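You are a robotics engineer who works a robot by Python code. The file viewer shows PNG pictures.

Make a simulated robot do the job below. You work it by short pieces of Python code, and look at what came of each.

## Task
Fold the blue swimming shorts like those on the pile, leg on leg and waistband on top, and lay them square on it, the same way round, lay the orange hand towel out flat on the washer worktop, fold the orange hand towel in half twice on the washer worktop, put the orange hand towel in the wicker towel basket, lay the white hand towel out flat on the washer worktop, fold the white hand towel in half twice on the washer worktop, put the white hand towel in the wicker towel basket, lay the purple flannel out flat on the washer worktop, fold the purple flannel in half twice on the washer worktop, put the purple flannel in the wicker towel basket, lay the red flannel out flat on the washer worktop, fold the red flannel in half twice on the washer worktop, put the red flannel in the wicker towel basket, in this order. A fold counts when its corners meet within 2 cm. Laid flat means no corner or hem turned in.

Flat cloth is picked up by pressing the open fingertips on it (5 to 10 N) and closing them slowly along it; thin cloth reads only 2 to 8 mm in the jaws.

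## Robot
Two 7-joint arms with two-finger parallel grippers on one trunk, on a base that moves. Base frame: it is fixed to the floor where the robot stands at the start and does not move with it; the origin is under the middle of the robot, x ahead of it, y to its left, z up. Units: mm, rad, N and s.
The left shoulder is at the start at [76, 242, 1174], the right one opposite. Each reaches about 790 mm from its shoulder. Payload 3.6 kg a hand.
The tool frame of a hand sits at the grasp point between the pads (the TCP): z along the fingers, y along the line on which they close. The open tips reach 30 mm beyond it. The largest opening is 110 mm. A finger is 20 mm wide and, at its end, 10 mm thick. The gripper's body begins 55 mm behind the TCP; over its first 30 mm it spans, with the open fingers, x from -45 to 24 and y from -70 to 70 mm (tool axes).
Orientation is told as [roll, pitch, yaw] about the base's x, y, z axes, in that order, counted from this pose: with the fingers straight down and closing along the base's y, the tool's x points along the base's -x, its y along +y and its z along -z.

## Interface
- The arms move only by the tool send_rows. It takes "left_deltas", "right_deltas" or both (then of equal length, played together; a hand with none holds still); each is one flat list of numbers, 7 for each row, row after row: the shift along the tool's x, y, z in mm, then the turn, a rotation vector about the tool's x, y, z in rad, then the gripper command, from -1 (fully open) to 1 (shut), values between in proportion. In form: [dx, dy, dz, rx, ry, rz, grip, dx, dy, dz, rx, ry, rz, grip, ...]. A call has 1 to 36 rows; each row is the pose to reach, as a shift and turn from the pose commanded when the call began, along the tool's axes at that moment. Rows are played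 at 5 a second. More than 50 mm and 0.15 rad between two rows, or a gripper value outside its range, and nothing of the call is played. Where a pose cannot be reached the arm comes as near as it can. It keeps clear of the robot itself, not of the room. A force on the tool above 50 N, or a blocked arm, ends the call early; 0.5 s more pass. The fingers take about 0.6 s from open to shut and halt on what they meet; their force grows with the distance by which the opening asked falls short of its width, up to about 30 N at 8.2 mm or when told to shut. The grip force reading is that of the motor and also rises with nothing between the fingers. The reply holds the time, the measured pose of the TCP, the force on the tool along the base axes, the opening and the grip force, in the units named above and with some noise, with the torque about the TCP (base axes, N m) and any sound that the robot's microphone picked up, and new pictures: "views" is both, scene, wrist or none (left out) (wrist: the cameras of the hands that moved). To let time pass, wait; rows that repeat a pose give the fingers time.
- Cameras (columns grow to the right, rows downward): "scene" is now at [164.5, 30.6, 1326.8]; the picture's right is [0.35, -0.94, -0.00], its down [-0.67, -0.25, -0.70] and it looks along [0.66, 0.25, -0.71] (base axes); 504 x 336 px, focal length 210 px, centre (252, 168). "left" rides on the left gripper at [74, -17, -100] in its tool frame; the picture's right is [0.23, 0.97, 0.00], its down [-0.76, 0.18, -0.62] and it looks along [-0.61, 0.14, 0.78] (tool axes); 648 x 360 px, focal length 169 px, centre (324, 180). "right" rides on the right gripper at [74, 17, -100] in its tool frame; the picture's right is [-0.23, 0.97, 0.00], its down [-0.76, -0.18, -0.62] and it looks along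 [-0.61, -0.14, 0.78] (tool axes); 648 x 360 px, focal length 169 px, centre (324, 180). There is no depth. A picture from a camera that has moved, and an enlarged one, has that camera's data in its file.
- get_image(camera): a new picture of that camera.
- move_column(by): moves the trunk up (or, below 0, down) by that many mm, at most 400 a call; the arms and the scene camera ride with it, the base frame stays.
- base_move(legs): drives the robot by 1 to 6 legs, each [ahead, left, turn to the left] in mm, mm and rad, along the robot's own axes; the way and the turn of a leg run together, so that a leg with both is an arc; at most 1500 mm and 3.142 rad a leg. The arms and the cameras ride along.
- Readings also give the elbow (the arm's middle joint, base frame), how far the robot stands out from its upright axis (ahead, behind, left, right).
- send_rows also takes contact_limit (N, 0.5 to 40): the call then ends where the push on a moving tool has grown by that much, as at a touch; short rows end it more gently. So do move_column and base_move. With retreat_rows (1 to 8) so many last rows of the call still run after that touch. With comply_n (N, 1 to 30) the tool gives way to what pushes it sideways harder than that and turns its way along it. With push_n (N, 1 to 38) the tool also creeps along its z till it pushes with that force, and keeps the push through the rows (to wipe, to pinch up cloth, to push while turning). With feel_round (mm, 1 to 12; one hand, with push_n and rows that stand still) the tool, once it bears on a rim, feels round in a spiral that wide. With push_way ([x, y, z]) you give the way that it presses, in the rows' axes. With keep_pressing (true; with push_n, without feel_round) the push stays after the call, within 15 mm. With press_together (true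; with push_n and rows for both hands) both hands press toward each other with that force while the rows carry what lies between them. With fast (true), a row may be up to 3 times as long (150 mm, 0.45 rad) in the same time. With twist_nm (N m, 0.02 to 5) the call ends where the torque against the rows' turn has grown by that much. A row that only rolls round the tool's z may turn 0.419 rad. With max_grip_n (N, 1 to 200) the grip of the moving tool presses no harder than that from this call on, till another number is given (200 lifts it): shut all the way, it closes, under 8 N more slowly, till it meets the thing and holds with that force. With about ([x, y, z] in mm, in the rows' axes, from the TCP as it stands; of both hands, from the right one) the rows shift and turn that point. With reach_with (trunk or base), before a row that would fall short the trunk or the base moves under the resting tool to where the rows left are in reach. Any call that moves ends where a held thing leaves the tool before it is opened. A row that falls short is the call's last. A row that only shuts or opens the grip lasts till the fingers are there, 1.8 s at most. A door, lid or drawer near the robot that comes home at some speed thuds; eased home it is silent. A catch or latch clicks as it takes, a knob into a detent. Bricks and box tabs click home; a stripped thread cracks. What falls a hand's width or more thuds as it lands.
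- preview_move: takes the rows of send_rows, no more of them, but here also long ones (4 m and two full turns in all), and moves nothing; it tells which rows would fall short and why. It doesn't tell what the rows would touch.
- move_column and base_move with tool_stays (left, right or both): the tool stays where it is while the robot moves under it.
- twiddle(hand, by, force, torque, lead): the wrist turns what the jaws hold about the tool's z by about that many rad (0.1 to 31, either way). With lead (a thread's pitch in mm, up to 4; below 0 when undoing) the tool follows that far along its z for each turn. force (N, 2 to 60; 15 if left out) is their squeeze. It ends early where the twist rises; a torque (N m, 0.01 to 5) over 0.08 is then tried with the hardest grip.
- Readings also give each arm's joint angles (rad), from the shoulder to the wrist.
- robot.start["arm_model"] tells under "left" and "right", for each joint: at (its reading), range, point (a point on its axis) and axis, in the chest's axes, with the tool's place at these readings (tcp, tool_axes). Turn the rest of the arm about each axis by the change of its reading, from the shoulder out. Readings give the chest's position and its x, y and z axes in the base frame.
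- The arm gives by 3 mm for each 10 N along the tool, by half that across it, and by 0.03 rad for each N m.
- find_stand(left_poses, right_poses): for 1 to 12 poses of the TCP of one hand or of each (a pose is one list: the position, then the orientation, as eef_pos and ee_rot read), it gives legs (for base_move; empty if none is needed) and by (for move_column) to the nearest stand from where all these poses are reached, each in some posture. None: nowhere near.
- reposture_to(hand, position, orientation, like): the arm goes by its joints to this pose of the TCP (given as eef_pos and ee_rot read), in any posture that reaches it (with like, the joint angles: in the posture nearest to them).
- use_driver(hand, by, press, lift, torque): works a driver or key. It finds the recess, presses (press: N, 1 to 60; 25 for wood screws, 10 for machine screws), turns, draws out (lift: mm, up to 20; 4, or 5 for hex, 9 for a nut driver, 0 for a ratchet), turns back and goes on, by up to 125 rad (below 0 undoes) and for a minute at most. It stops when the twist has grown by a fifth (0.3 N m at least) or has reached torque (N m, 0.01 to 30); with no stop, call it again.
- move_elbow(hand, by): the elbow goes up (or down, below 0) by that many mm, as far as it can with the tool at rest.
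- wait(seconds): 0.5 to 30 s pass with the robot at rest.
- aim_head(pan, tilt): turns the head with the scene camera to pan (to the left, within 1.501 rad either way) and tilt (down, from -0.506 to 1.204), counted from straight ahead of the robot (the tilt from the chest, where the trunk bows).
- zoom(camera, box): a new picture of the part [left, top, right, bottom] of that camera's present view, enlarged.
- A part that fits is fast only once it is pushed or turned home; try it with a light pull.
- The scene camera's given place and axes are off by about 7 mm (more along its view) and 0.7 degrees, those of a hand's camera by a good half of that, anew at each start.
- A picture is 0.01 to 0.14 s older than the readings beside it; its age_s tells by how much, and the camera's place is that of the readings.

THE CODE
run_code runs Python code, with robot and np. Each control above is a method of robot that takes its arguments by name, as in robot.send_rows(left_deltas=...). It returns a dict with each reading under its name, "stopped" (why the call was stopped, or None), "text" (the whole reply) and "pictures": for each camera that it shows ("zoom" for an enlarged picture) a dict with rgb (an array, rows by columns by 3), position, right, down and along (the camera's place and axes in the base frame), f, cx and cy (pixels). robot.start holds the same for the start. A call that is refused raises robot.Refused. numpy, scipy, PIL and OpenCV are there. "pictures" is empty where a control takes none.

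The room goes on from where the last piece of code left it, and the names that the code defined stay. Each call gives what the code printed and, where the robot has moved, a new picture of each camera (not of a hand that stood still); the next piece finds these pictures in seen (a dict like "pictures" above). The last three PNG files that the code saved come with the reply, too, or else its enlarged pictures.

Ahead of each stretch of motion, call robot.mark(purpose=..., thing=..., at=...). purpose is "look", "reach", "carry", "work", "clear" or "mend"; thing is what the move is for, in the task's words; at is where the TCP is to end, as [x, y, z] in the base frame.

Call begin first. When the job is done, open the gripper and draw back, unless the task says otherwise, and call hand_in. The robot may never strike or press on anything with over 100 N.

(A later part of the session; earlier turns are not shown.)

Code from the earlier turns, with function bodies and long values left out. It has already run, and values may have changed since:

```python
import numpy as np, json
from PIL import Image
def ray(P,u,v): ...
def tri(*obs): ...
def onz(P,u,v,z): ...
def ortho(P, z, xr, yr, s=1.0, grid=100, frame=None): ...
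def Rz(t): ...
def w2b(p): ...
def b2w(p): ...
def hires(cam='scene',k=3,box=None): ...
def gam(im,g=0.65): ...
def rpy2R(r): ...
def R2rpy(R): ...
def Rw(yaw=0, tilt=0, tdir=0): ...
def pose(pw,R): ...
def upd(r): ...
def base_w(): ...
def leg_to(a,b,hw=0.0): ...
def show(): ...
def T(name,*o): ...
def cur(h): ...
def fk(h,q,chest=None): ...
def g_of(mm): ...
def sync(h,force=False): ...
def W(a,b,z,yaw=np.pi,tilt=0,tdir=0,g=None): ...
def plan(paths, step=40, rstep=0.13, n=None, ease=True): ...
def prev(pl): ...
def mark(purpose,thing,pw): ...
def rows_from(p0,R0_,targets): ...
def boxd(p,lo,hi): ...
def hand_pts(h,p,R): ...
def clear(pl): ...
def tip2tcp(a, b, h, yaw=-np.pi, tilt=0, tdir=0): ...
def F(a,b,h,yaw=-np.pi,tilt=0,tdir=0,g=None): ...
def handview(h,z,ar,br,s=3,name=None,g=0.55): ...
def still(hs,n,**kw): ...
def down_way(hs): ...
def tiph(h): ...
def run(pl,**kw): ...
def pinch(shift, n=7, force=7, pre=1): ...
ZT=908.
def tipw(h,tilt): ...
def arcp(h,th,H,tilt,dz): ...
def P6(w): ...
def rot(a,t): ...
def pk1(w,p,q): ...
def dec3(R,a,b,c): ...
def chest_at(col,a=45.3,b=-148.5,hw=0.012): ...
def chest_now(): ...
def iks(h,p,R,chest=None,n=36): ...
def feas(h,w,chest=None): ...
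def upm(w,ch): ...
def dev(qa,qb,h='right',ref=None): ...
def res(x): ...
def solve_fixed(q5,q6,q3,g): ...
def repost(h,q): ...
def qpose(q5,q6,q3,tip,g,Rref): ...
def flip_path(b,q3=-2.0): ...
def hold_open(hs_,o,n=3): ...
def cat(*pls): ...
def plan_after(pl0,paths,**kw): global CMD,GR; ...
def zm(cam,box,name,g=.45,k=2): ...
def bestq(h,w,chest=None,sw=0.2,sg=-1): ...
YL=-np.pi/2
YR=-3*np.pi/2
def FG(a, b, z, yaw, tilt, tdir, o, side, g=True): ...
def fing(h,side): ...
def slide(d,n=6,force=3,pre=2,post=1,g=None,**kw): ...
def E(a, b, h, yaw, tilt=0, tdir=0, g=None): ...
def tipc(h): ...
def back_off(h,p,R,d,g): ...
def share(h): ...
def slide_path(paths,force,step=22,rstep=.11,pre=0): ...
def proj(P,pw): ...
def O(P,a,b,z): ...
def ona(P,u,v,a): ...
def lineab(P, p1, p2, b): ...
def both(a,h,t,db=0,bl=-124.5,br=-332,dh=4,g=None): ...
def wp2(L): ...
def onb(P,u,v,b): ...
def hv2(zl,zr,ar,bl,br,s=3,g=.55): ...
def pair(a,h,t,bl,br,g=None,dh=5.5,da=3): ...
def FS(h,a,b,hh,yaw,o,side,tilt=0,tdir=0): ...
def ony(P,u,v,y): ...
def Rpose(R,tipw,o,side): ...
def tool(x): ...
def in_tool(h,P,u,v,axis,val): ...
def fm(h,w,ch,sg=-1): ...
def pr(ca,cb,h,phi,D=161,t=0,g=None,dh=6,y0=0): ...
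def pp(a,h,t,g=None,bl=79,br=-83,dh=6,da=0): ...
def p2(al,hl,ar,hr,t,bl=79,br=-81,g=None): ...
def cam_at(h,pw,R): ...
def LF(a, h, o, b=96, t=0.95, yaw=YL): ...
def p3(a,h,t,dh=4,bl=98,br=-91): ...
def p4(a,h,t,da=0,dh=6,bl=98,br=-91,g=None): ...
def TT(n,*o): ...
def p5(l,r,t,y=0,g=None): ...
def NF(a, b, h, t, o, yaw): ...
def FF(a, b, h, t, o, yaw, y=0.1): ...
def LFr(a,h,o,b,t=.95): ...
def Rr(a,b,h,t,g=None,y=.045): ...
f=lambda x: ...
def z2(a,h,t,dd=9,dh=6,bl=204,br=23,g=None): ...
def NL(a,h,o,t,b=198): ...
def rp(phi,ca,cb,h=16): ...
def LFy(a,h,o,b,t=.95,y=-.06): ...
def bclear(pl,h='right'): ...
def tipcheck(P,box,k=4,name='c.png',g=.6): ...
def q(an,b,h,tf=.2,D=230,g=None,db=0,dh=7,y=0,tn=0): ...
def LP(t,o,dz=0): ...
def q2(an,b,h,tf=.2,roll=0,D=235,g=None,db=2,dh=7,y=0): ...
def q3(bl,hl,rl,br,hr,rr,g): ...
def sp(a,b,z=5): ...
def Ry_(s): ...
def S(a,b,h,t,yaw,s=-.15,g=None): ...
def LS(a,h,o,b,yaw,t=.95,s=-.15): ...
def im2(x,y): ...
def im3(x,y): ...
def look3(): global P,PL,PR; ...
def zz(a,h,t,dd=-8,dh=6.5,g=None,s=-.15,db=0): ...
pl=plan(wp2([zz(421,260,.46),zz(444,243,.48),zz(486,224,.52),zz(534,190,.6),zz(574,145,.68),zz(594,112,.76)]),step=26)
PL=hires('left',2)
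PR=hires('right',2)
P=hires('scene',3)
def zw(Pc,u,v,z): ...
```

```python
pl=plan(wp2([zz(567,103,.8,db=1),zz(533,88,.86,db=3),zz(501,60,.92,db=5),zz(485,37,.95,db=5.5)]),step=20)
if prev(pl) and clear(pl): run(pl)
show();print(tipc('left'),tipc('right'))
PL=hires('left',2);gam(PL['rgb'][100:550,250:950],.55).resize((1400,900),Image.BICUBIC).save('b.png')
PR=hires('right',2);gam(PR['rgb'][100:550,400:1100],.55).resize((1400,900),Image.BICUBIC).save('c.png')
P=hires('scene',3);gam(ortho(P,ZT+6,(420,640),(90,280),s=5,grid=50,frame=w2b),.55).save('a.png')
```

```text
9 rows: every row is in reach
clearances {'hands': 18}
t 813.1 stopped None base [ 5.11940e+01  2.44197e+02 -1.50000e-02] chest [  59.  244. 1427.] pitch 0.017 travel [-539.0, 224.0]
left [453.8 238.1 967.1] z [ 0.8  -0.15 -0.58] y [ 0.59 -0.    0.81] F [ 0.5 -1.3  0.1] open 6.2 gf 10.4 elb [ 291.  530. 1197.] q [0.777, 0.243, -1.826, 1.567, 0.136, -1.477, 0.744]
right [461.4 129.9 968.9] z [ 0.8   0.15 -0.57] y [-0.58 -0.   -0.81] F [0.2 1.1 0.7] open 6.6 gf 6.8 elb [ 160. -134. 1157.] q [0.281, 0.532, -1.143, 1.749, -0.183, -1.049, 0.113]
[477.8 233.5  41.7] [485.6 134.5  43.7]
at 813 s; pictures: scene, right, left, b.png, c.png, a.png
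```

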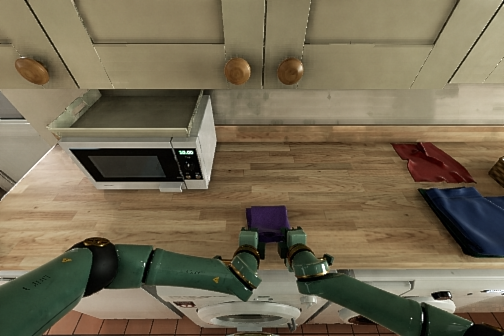

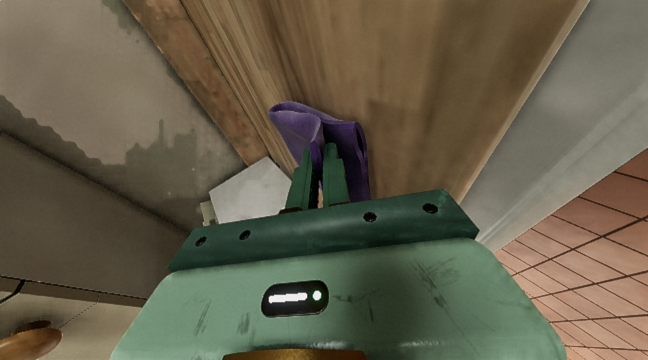

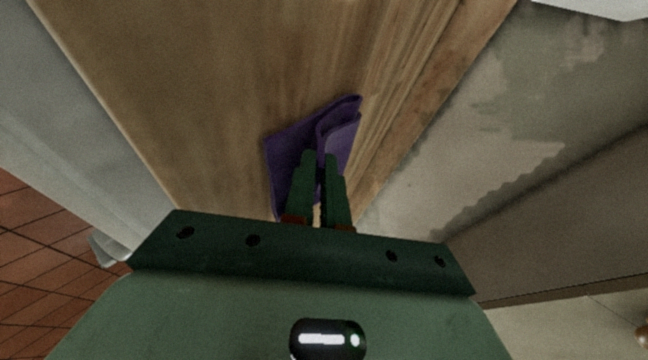

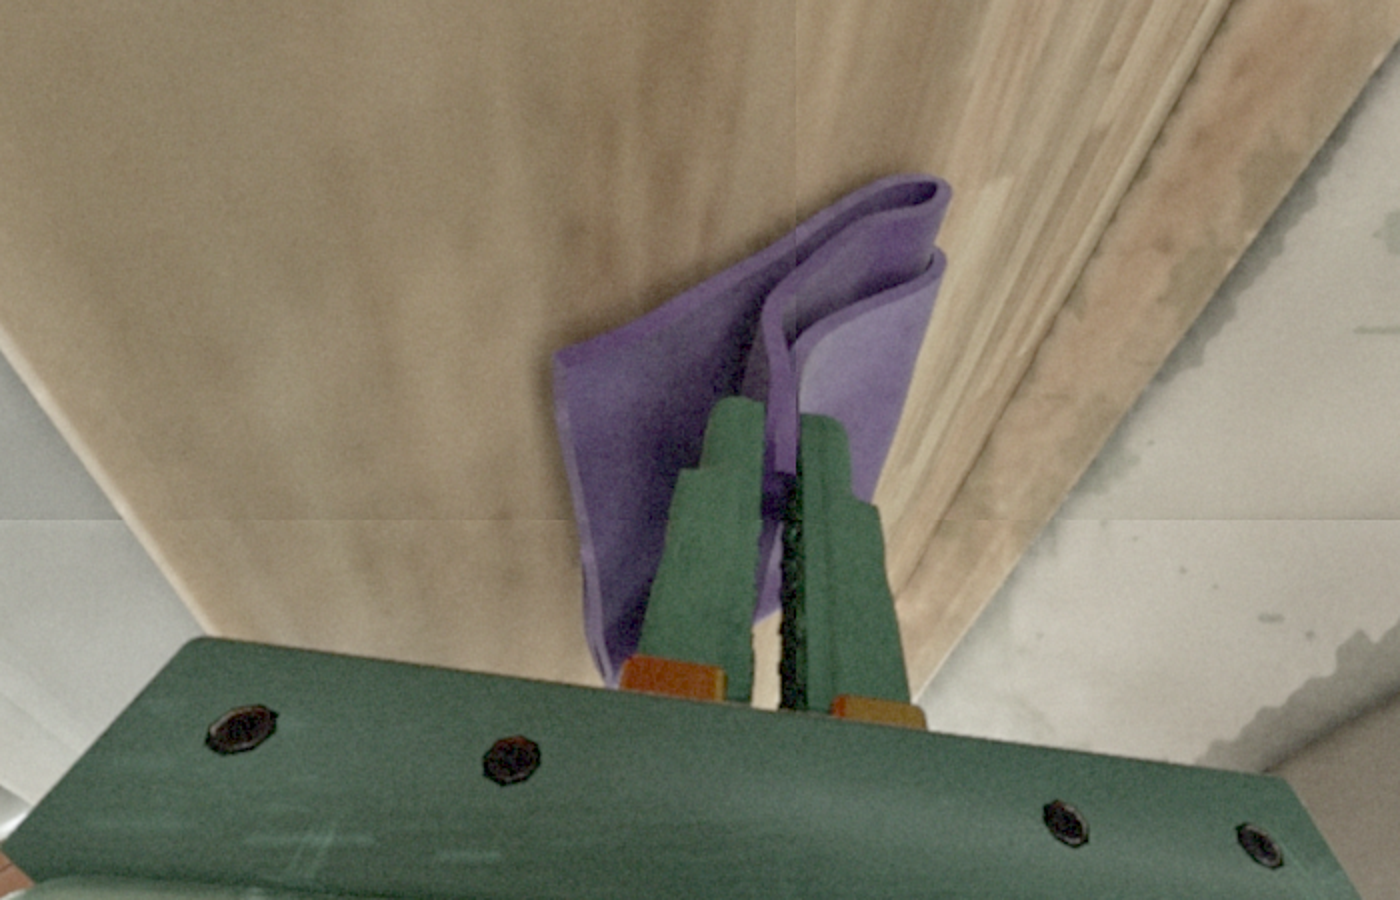

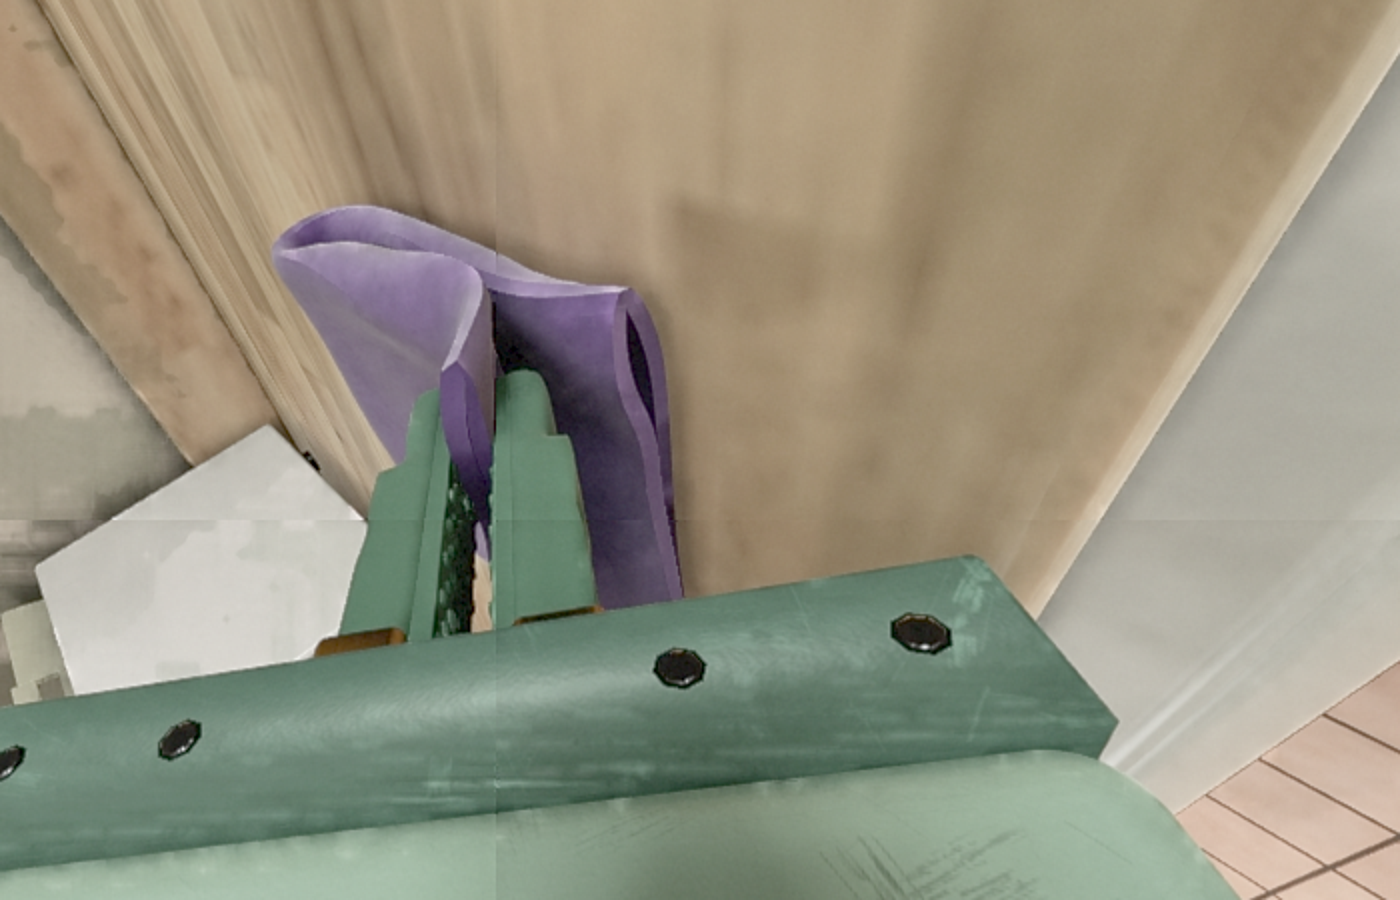

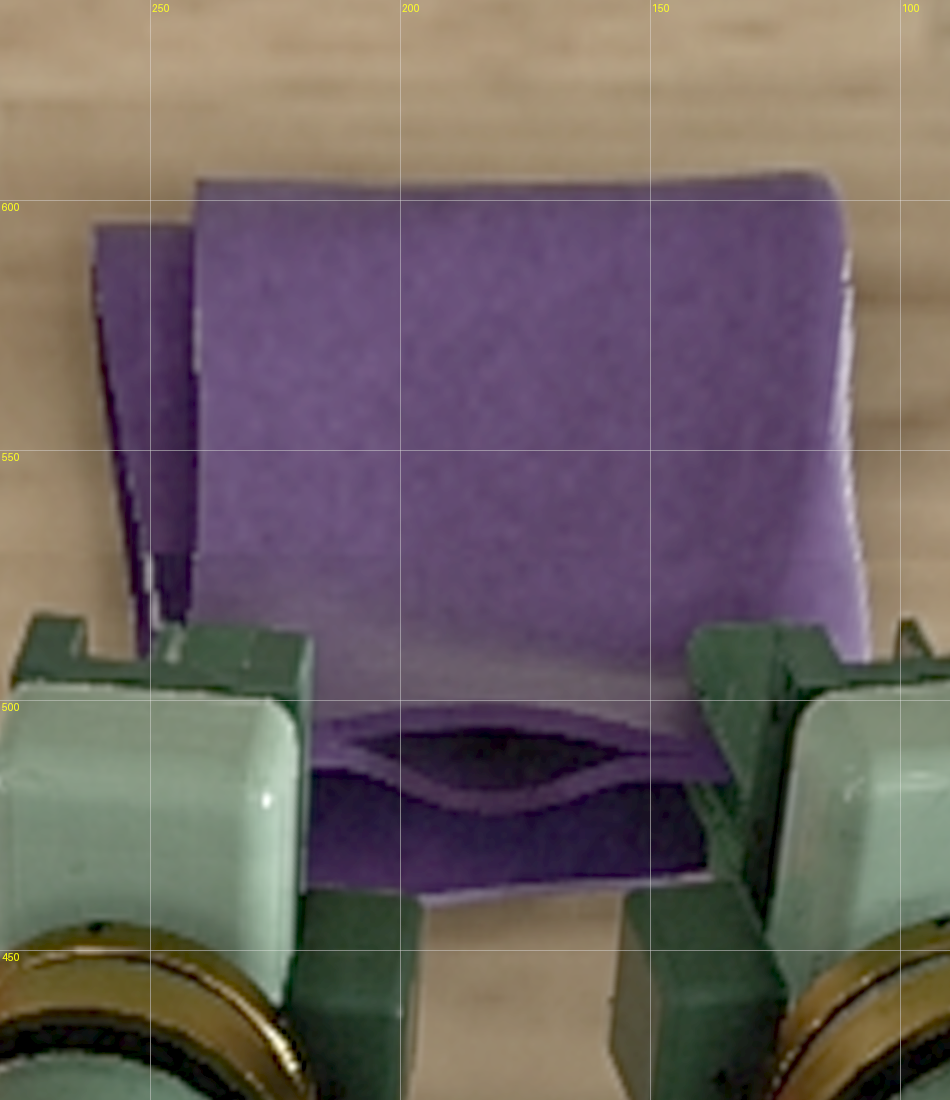

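```python
Z=zm('left',[225,85,375,225],'b.png',g=.45,k=2)
Z2=zm('right',[320,110,400,210],'c.png',g=.45,k=2)
print(b2w(PL['position'])-[0,0,ZT],b2w(PR['position'])-[0,0,ZT])
def i2(x,y): return 250+x/2,100+y/2
print('inner corner',zw(PL,*i2(555,358),6),zw(PL,*i2(555,358),13))
for xx in (9,12,15): print('held corner',in_tool('left',PL,*i2(785,470),0,xx))
print('pad tip',in_tool('left',PL,*i2(765,402),0,10))
```

```text
[373.30729627 325.9415631   96.3       ] [380.75927525  41.57961415  98.1       ]
inner corner [442.7 242.4   6. ] [437.3 249.   13. ]
held corner (array([ 9. , -4.4, -3.7]), array([449.4, 247.6,  56.9]))
held corner (array([12. , -5. , -8.2]), array([445.8, 251.3,  58.8]))
held corner (array([ 15. ,  -5.6, -12.7]), array([442.3, 254.9,  60.6]))
pad tip (array([10. , -8.8, 16.5]), array([463.1, 245.5,  41.6]))
at 813 s; pictures: b.png, c.png
```

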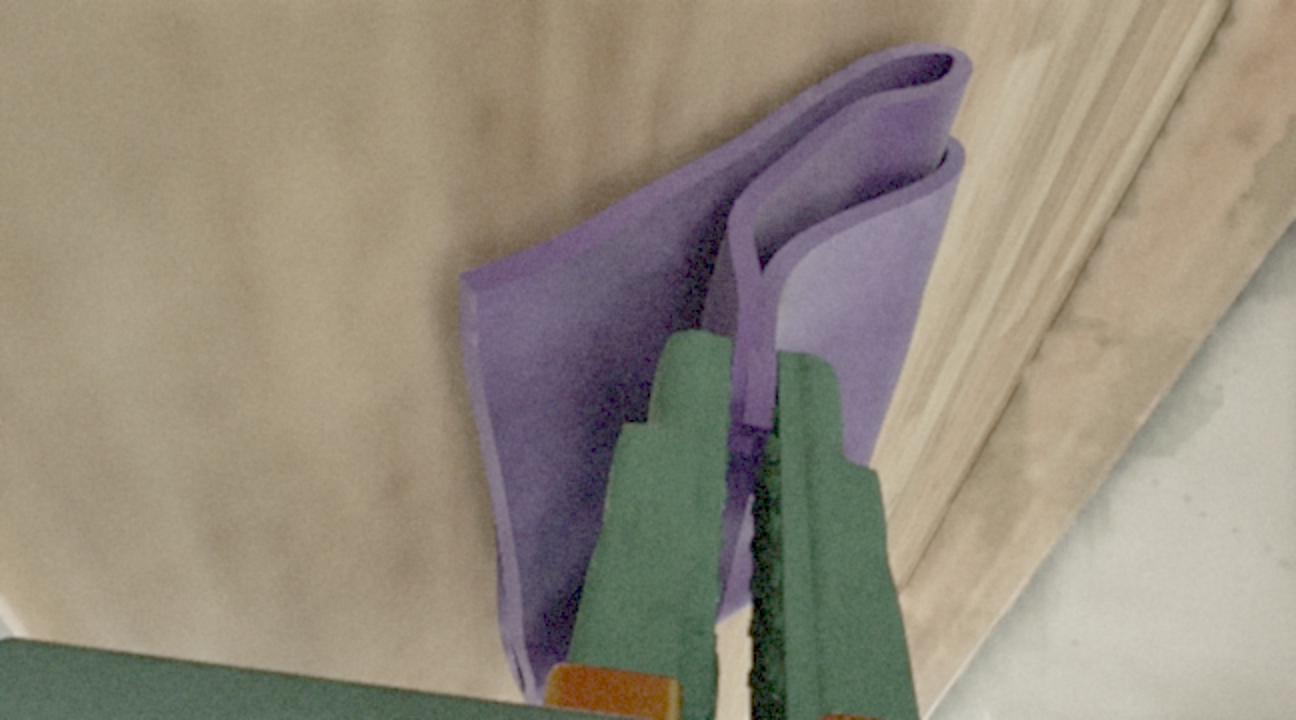

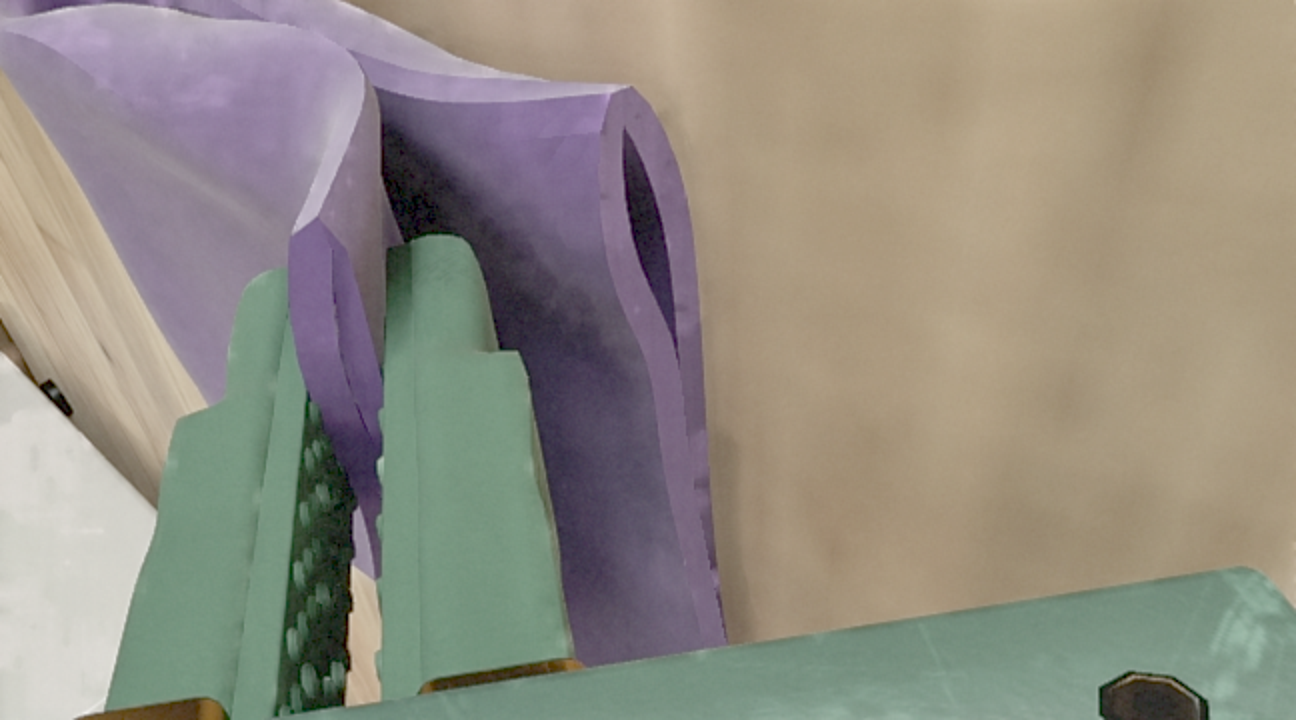

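```python
pl=plan({'left':[S(480.5,233,22,.95,YL)],'right':[S(487,134,28.5,.95,YR)]},step=9)
ll=np.array([480.5-3.1*.58,22-3.1*.81]);rr=np.array([487-3.3*.58,28.5-3.3*.81])
pl=plan_after(pl,{'left':[LS(ll[0]-1,ll[1],24,233,YL)],'right':[LS(rr[0]-1,rr[1],24,134,YR)]},n=3)
pl=plan_after(pl,{'left':[LS(ll[0]-16,ll[1]+.5,34,235,YL),LS(ll[0]-36,ll[1]+2,40,238,YL),LS(ll[0]-75,ll[1]+22,44,244,YL)],
                  'right':[LS(rr[0]-16,rr[1]+.5,34,132,YR),LS(rr[0]-36,rr[1]+2,40,129,YR),LS(rr[0]-75,rr[1]+22,44,122,YR)]},step=12)
mark('clear','purple flannel',[392,244,ZT+75])
if prev(pl): clear(pl);run(pl)
show()
PL=hires('left',2);gam(PL['rgb'][100:550,250:950],.55).resize((1400,900),Image.BICUBIC).save('b.png')
PR=hires('right',2);gam(PR['rgb'][100:550,400:1100],.55).resize((1400,900),Image.BICUBIC).save('c.png')
P=hires('scene',3);gam(ortho(P,ZT+9,(420,640),(90,280),s=5,grid=50,frame=w2b),.55).save('a.png')
```

```text
15 rows: every row is in reach
clearances {('left', 'top'): 6, ('right', 'top'): 13, 'hands': 18}
t 816.5 stopped None base [ 5.11940e+01  2.44197e+02 -1.50000e-02] chest [  59.  244. 1426.] pitch 0.017 travel [-539.0, 224.0]
left [392.3 248.7 985.8] z [ 0.8  -0.15 -0.58] y [ 0.59 -0.    0.81] F [ 0.8 -0.1  0.1] open 43.5 gf 0.2 elb [ 262.  554. 1179.] q [0.67, 0.316, -1.803, 1.791, 0.124, -1.696, 0.768]
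right [398.8 118.  991.5] z [ 0.81  0.15 -0.57] y [-0.58 -0.   -0.82] F [ 0.4 -0.1  0.4] open 42.5 gf 0.0 elb [ 119. -163. 1163.] q [0.14, 0.639, -1.14, 1.984, -0.232, -1.175, 0.159]
at 817 s; pictures: scene, right, left, b.png, c.png, a.png
```

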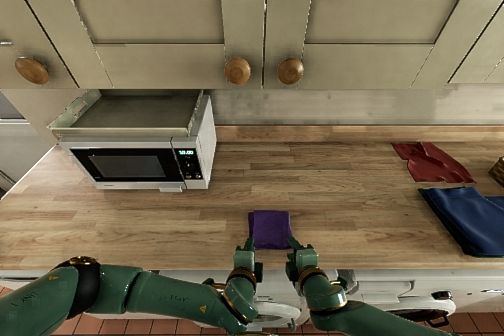

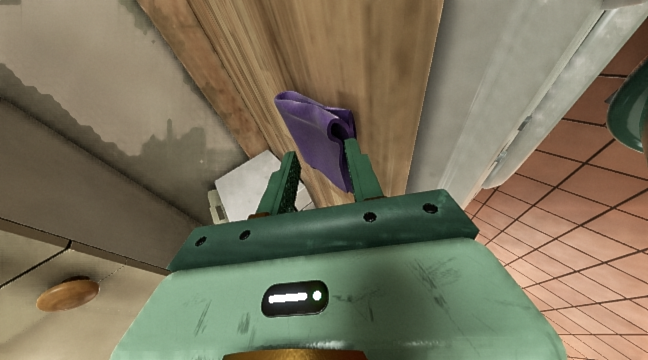

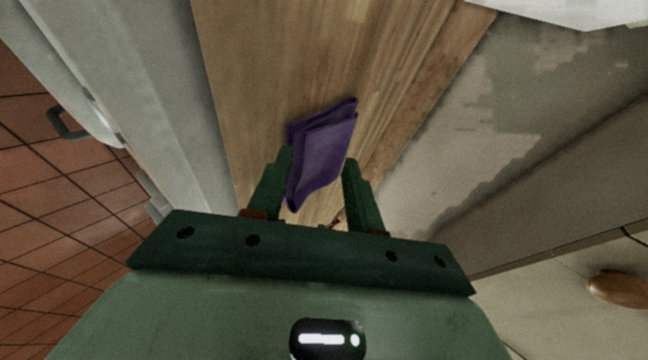

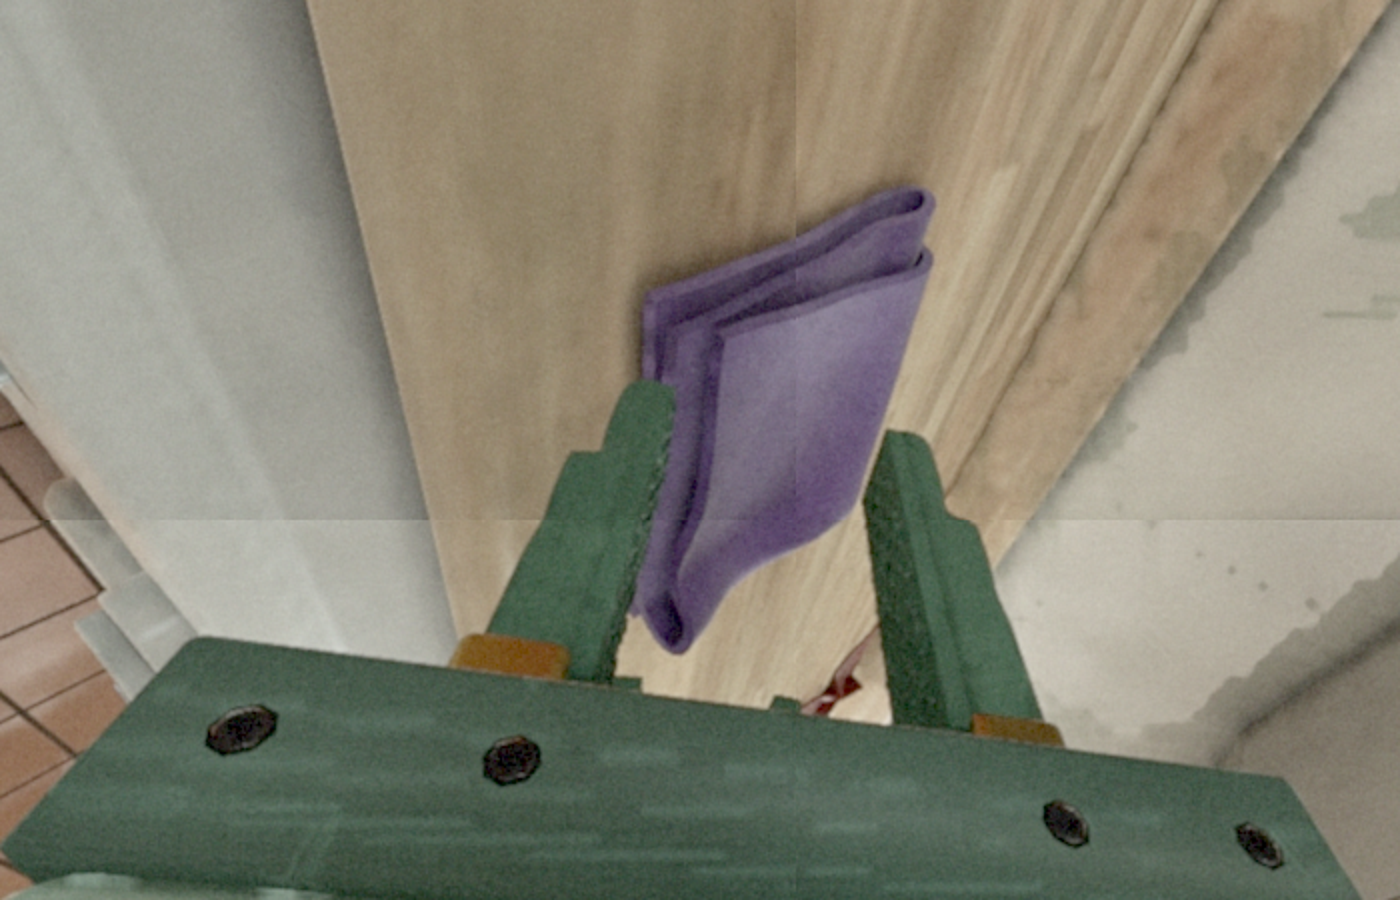

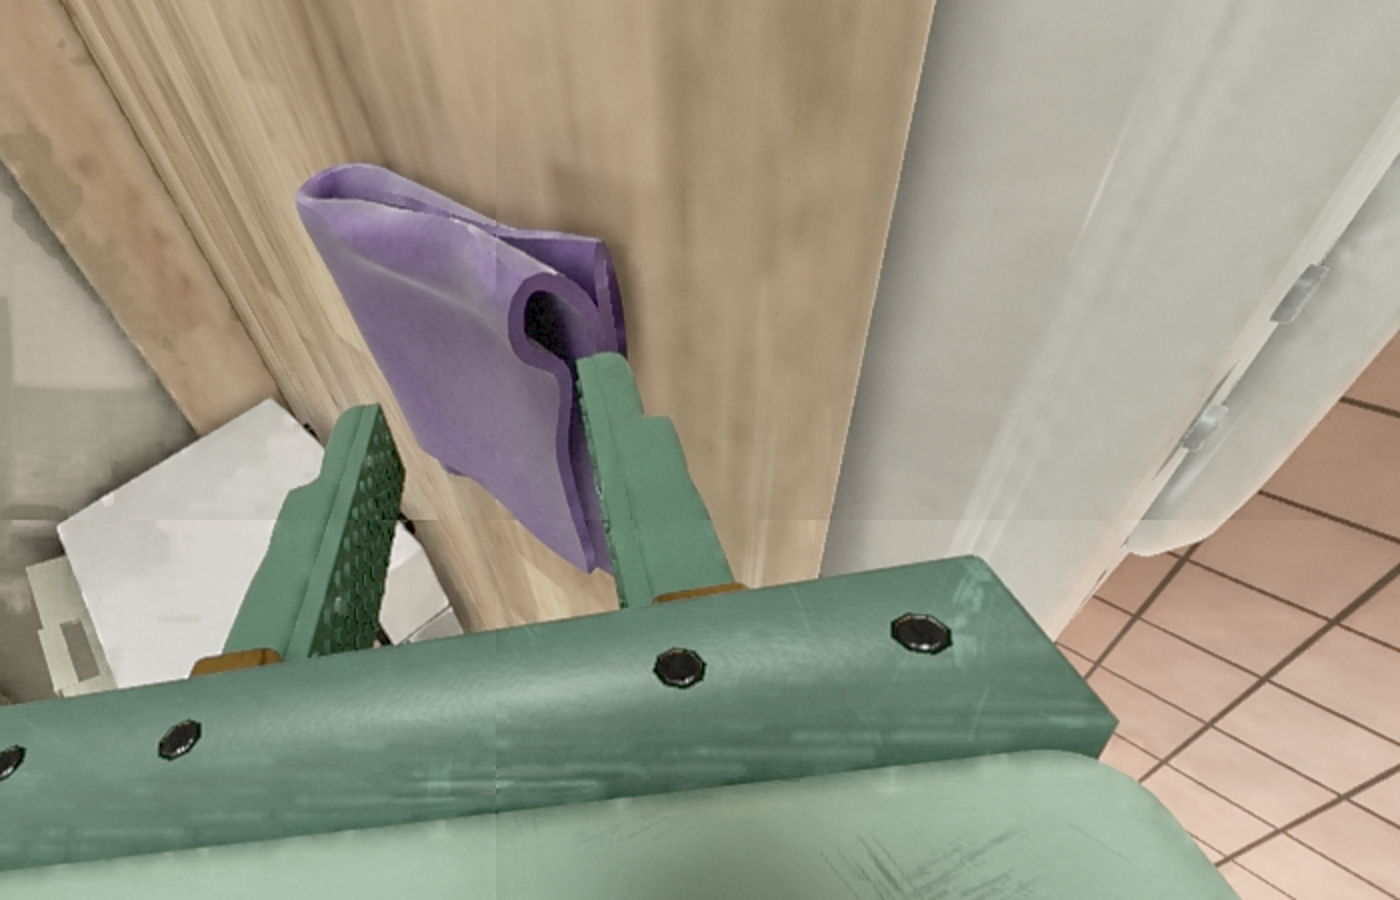

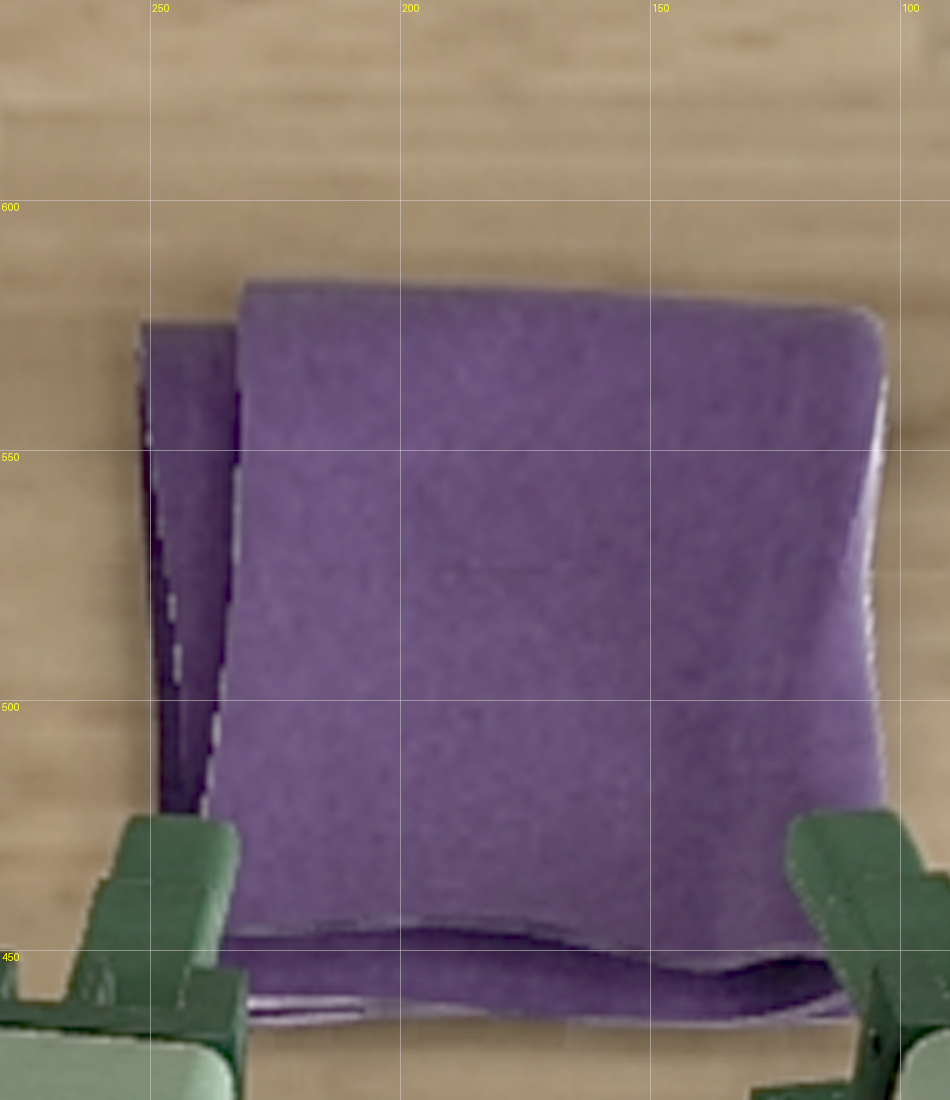

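```python
Z=zm('left',[270,105,330,165],'b.png',g=.42,k=2)
print(b2w(PL['position'])-[0,0,ZT])
for n,(x,y),hs in [('L2',(650,297),(4,7,10)),('L3',(670,330),(7,10,13)),('L4',(722,338),(12,15,18,21))]:
    print(n,[zw(PL,*i2(x,y),h).tolist() for h in hs])
Zs=zm('scene',[240,235,300,275],'a.png',g=.5,k=2)
```

```text
[311.27537724 336.03517602 115.        ]
L2 [[427.0, 240.7, 4.0], [423.8, 243.3, 7.0], [420.7, 245.8, 10.0]]
L3 [[432.4, 230.6, 7.0], [429.0, 233.5, 10.0], [425.7, 236.5, 13.0]]
L4 [[449.2, 224.7, 12.0], [445.2, 227.9, 15.0], [441.2, 231.2, 18.0], [437.2, 234.4, 21.0]]
at 817 s; pictures: b.png, a.png
```

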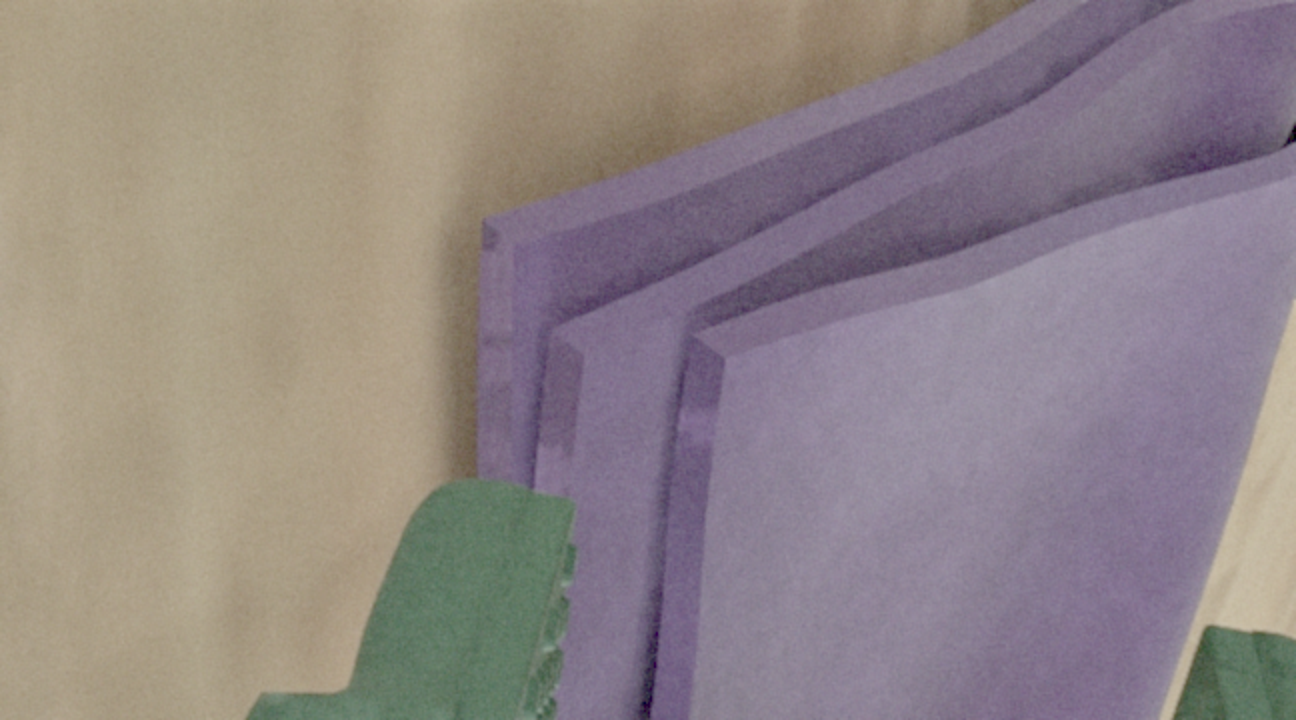

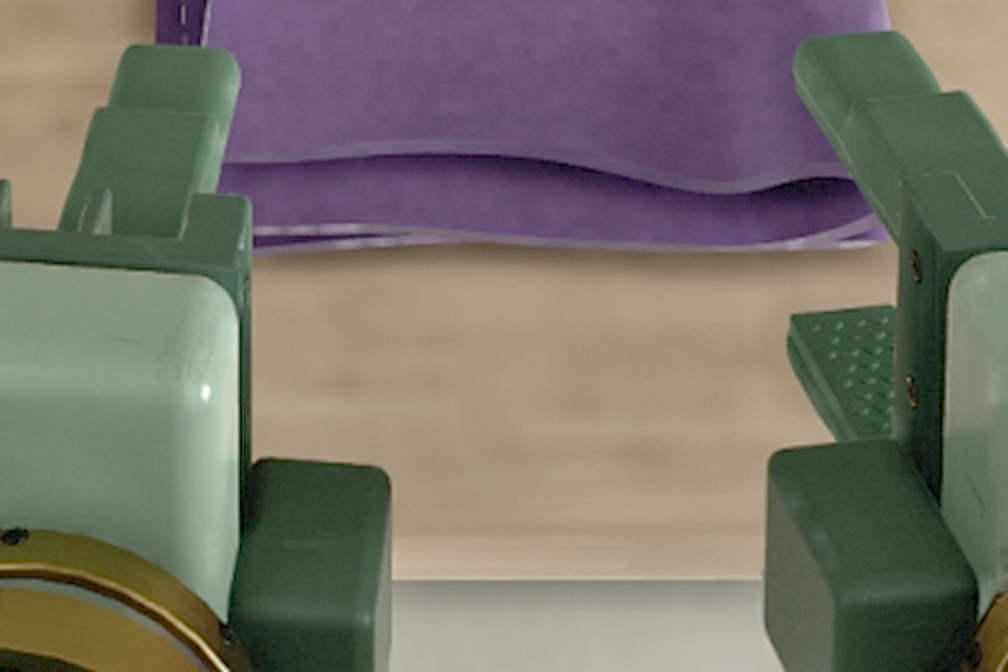

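```python
def LR(a,h,o,b,t=.95): return LS(a,h,o,b,YR,t,0)
mark('reach','purple flannel',[500,174,ZT+75])
pl=plan({'left':[S(405,320,100,.7,YL,-.08,44),S(385,420,150,.45,YL,0,44),S(380,450,165,.38,YL,0,44)],
         'right':[LS(440,56,55,135,YR,.95,-.1),LR(492,50,70,170),LR(502,34,70,175)]},step=35)
ok=prev(pl) and clear(pl)
pl2=plan_after(pl,{'left':[S(380,450,165,.38,YL,0,44)],'right':[LR(412,30,70,175)]});prev(pl2)
if ok: run(pl)
show();print(f(fing('right',1)))
P=hires('scene',3);gam(ortho(P,ZT+9,(400,620),(90,280),s=5,grid=50,frame=w2b),.55).save('a.png')
PR=hires('right',2);gam(PR['rgb'][100:550,400:1100],.55).resize((1400,900),Image.BICUBIC).save('c.png')
```

```text
9 rows: every row is in reach
clearances {'hands': 52}
13 rows: every row is in reach
t 818.8 stopped None base [ 5.11640e+01  2.44102e+02 -1.50000e-02] chest [  59.  244. 1426.] pitch 0.017 travel [-539.0, 224.0]
left [ 368.9  450.5 1102.2] z [ 0.37 -0.   -0.93] y [ 0.93 -0.    0.37] F [0.4 0.1 0.1] open 43.5 gf 0.0 elb [ 236.  732. 1308.] q [0.911, 1.007, -1.482, 2.431, 1.147, -1.778, 0.438]
right [498.4 175.8 988.3] z [ 0.82 -0.   -0.58] y [-0.58 -0.   -0.82] F [-0.1 -0.3  1. ] open 69.5 gf 0.1 elb [ 184.  -62. 1139.] q [0.335, 0.286, -1.082, 1.616, -0.12, -1.299, 0.065]
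[502.8 175.8  34.6]
at 819 s; pictures: scene, right, left, a.png, c.png
```

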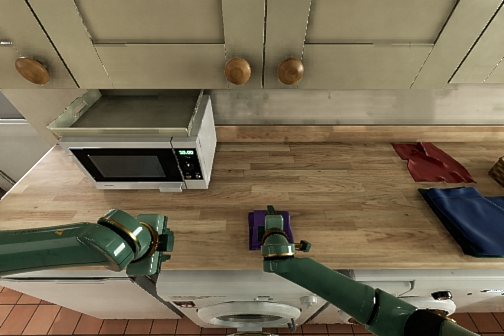

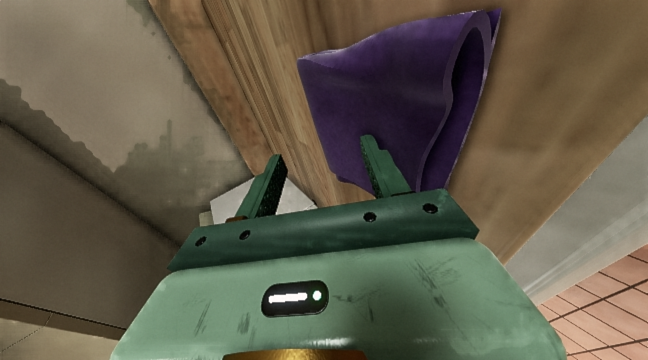

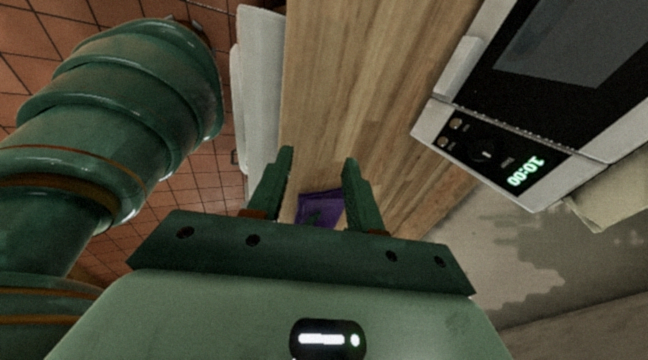

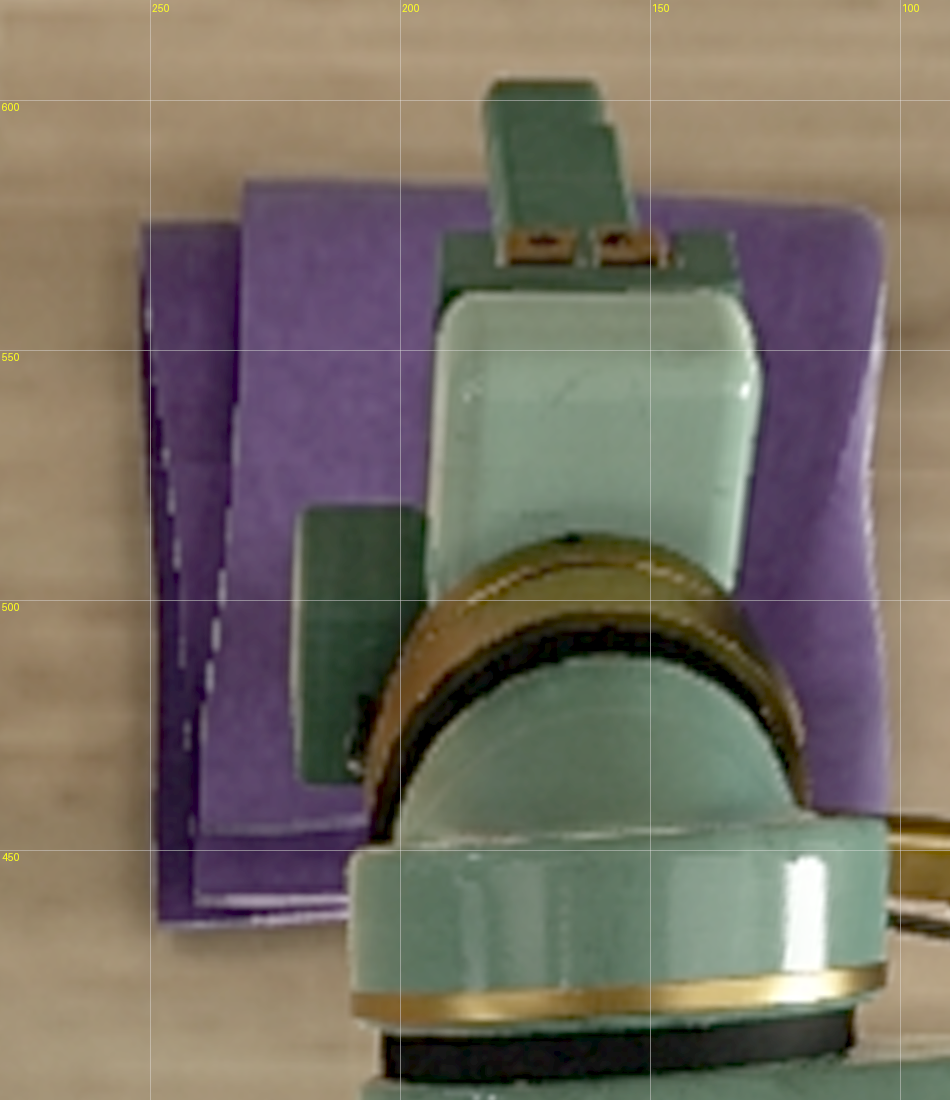

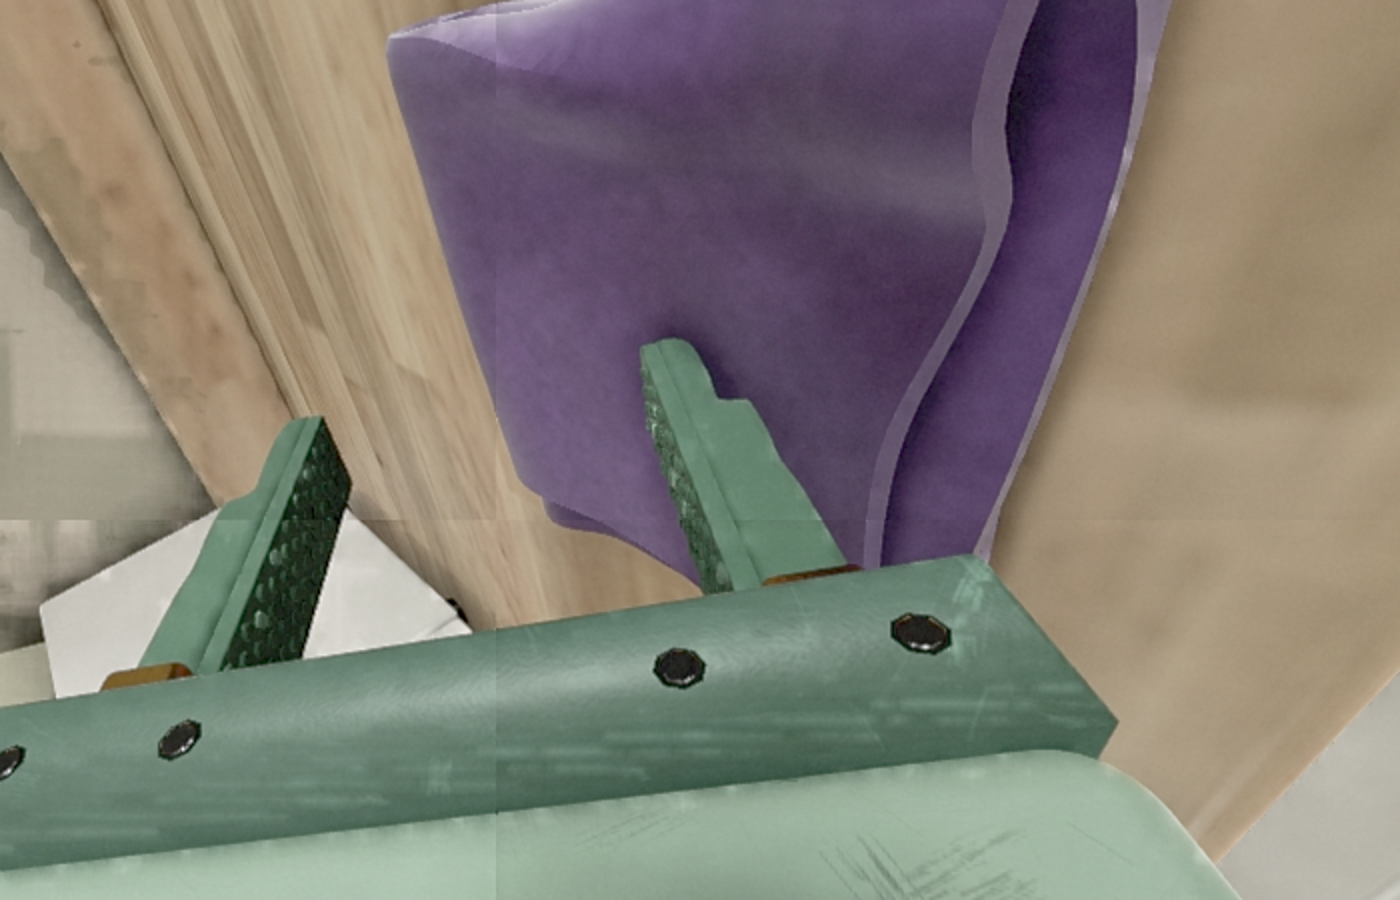

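```python
ZL=zm('left',[285,175,357,235],'b.png',g=.42,k=2)
ZS=zm('scene',[240,232,270,258],'a.png',g=.45,k=2)
```

```text
at 819 s; pictures: b.png, a.png
```

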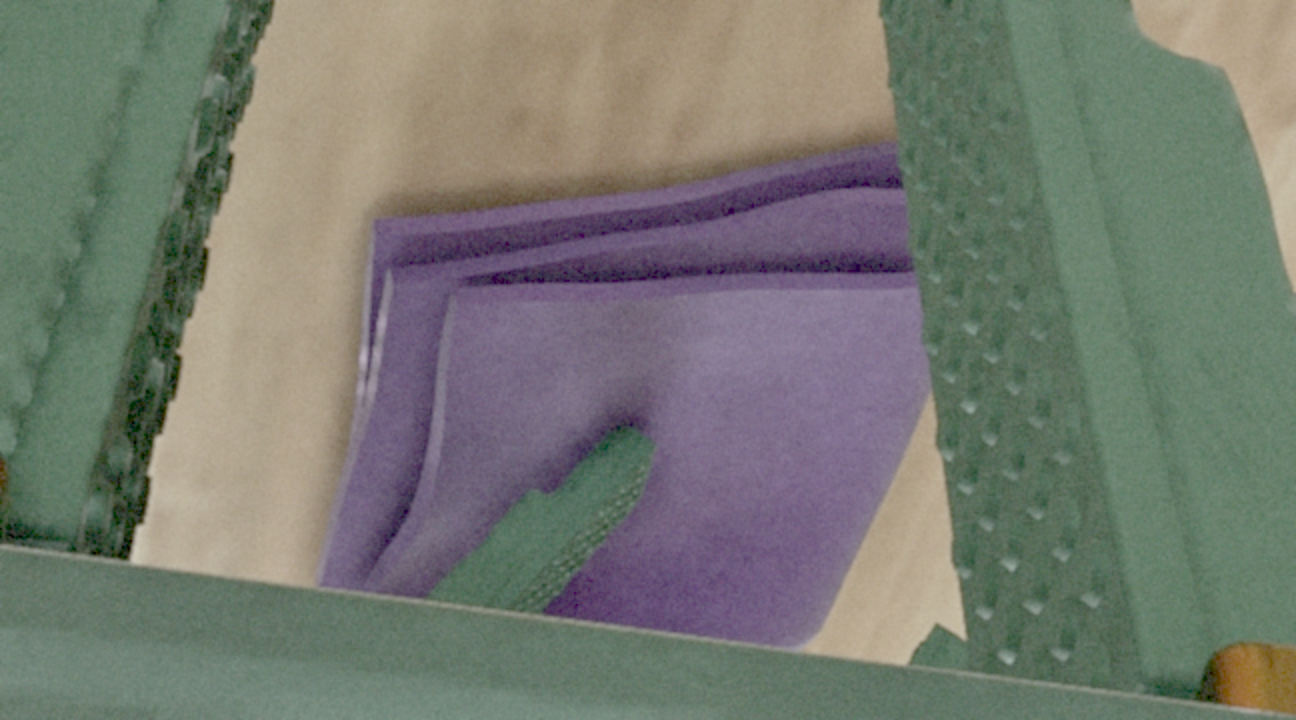

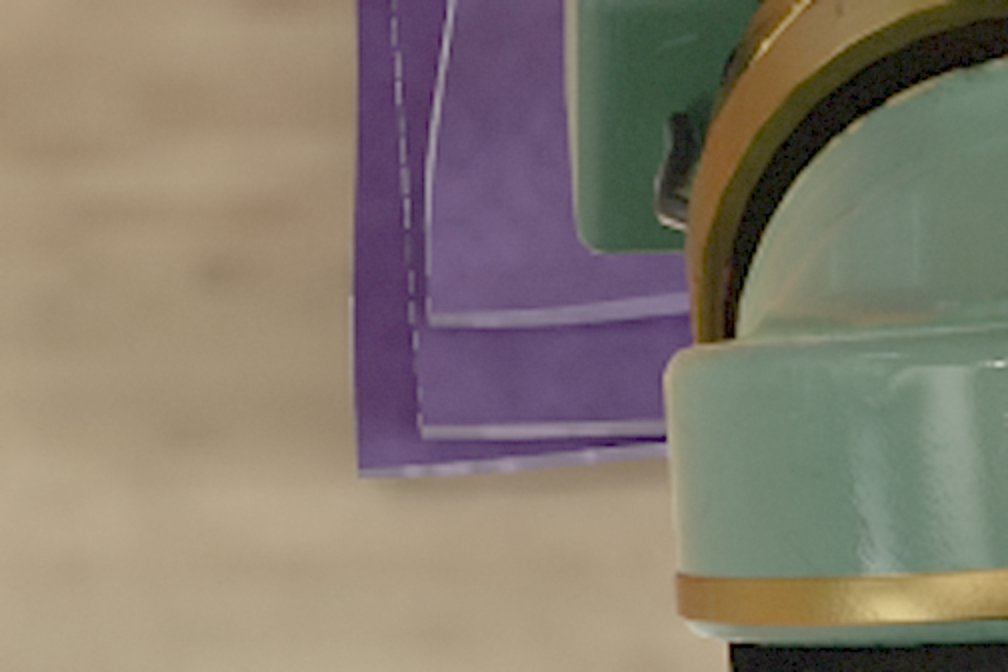

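```python
c2=TT('L2',(ZS,358,468),(ZL,379,234));c3=TT('L3',(ZS,422,426),(ZL,393,281));c4=TT('L4',(ZS,430,315),(ZL,457,304))
for n,x,y in(('23',c2,c3),('24',c2,c4),('34',c3,c4)): print(n,np.linalg.norm((x-y)[:2]).round(1),np.linalg.norm(x-y).round(1))
```

```text
L2 [426.5 248.5  20.7] [3.6 3.6]
L3 [429.1 240.7  26.1] [3.7 3.7]
L4 [439.9 239.5  32.8] [3.6 3.6]
23 8.2 9.9
24 16.1 20.2
34 10.9 12.8
at 819 s; pictures: none, as the robot has not moved
```

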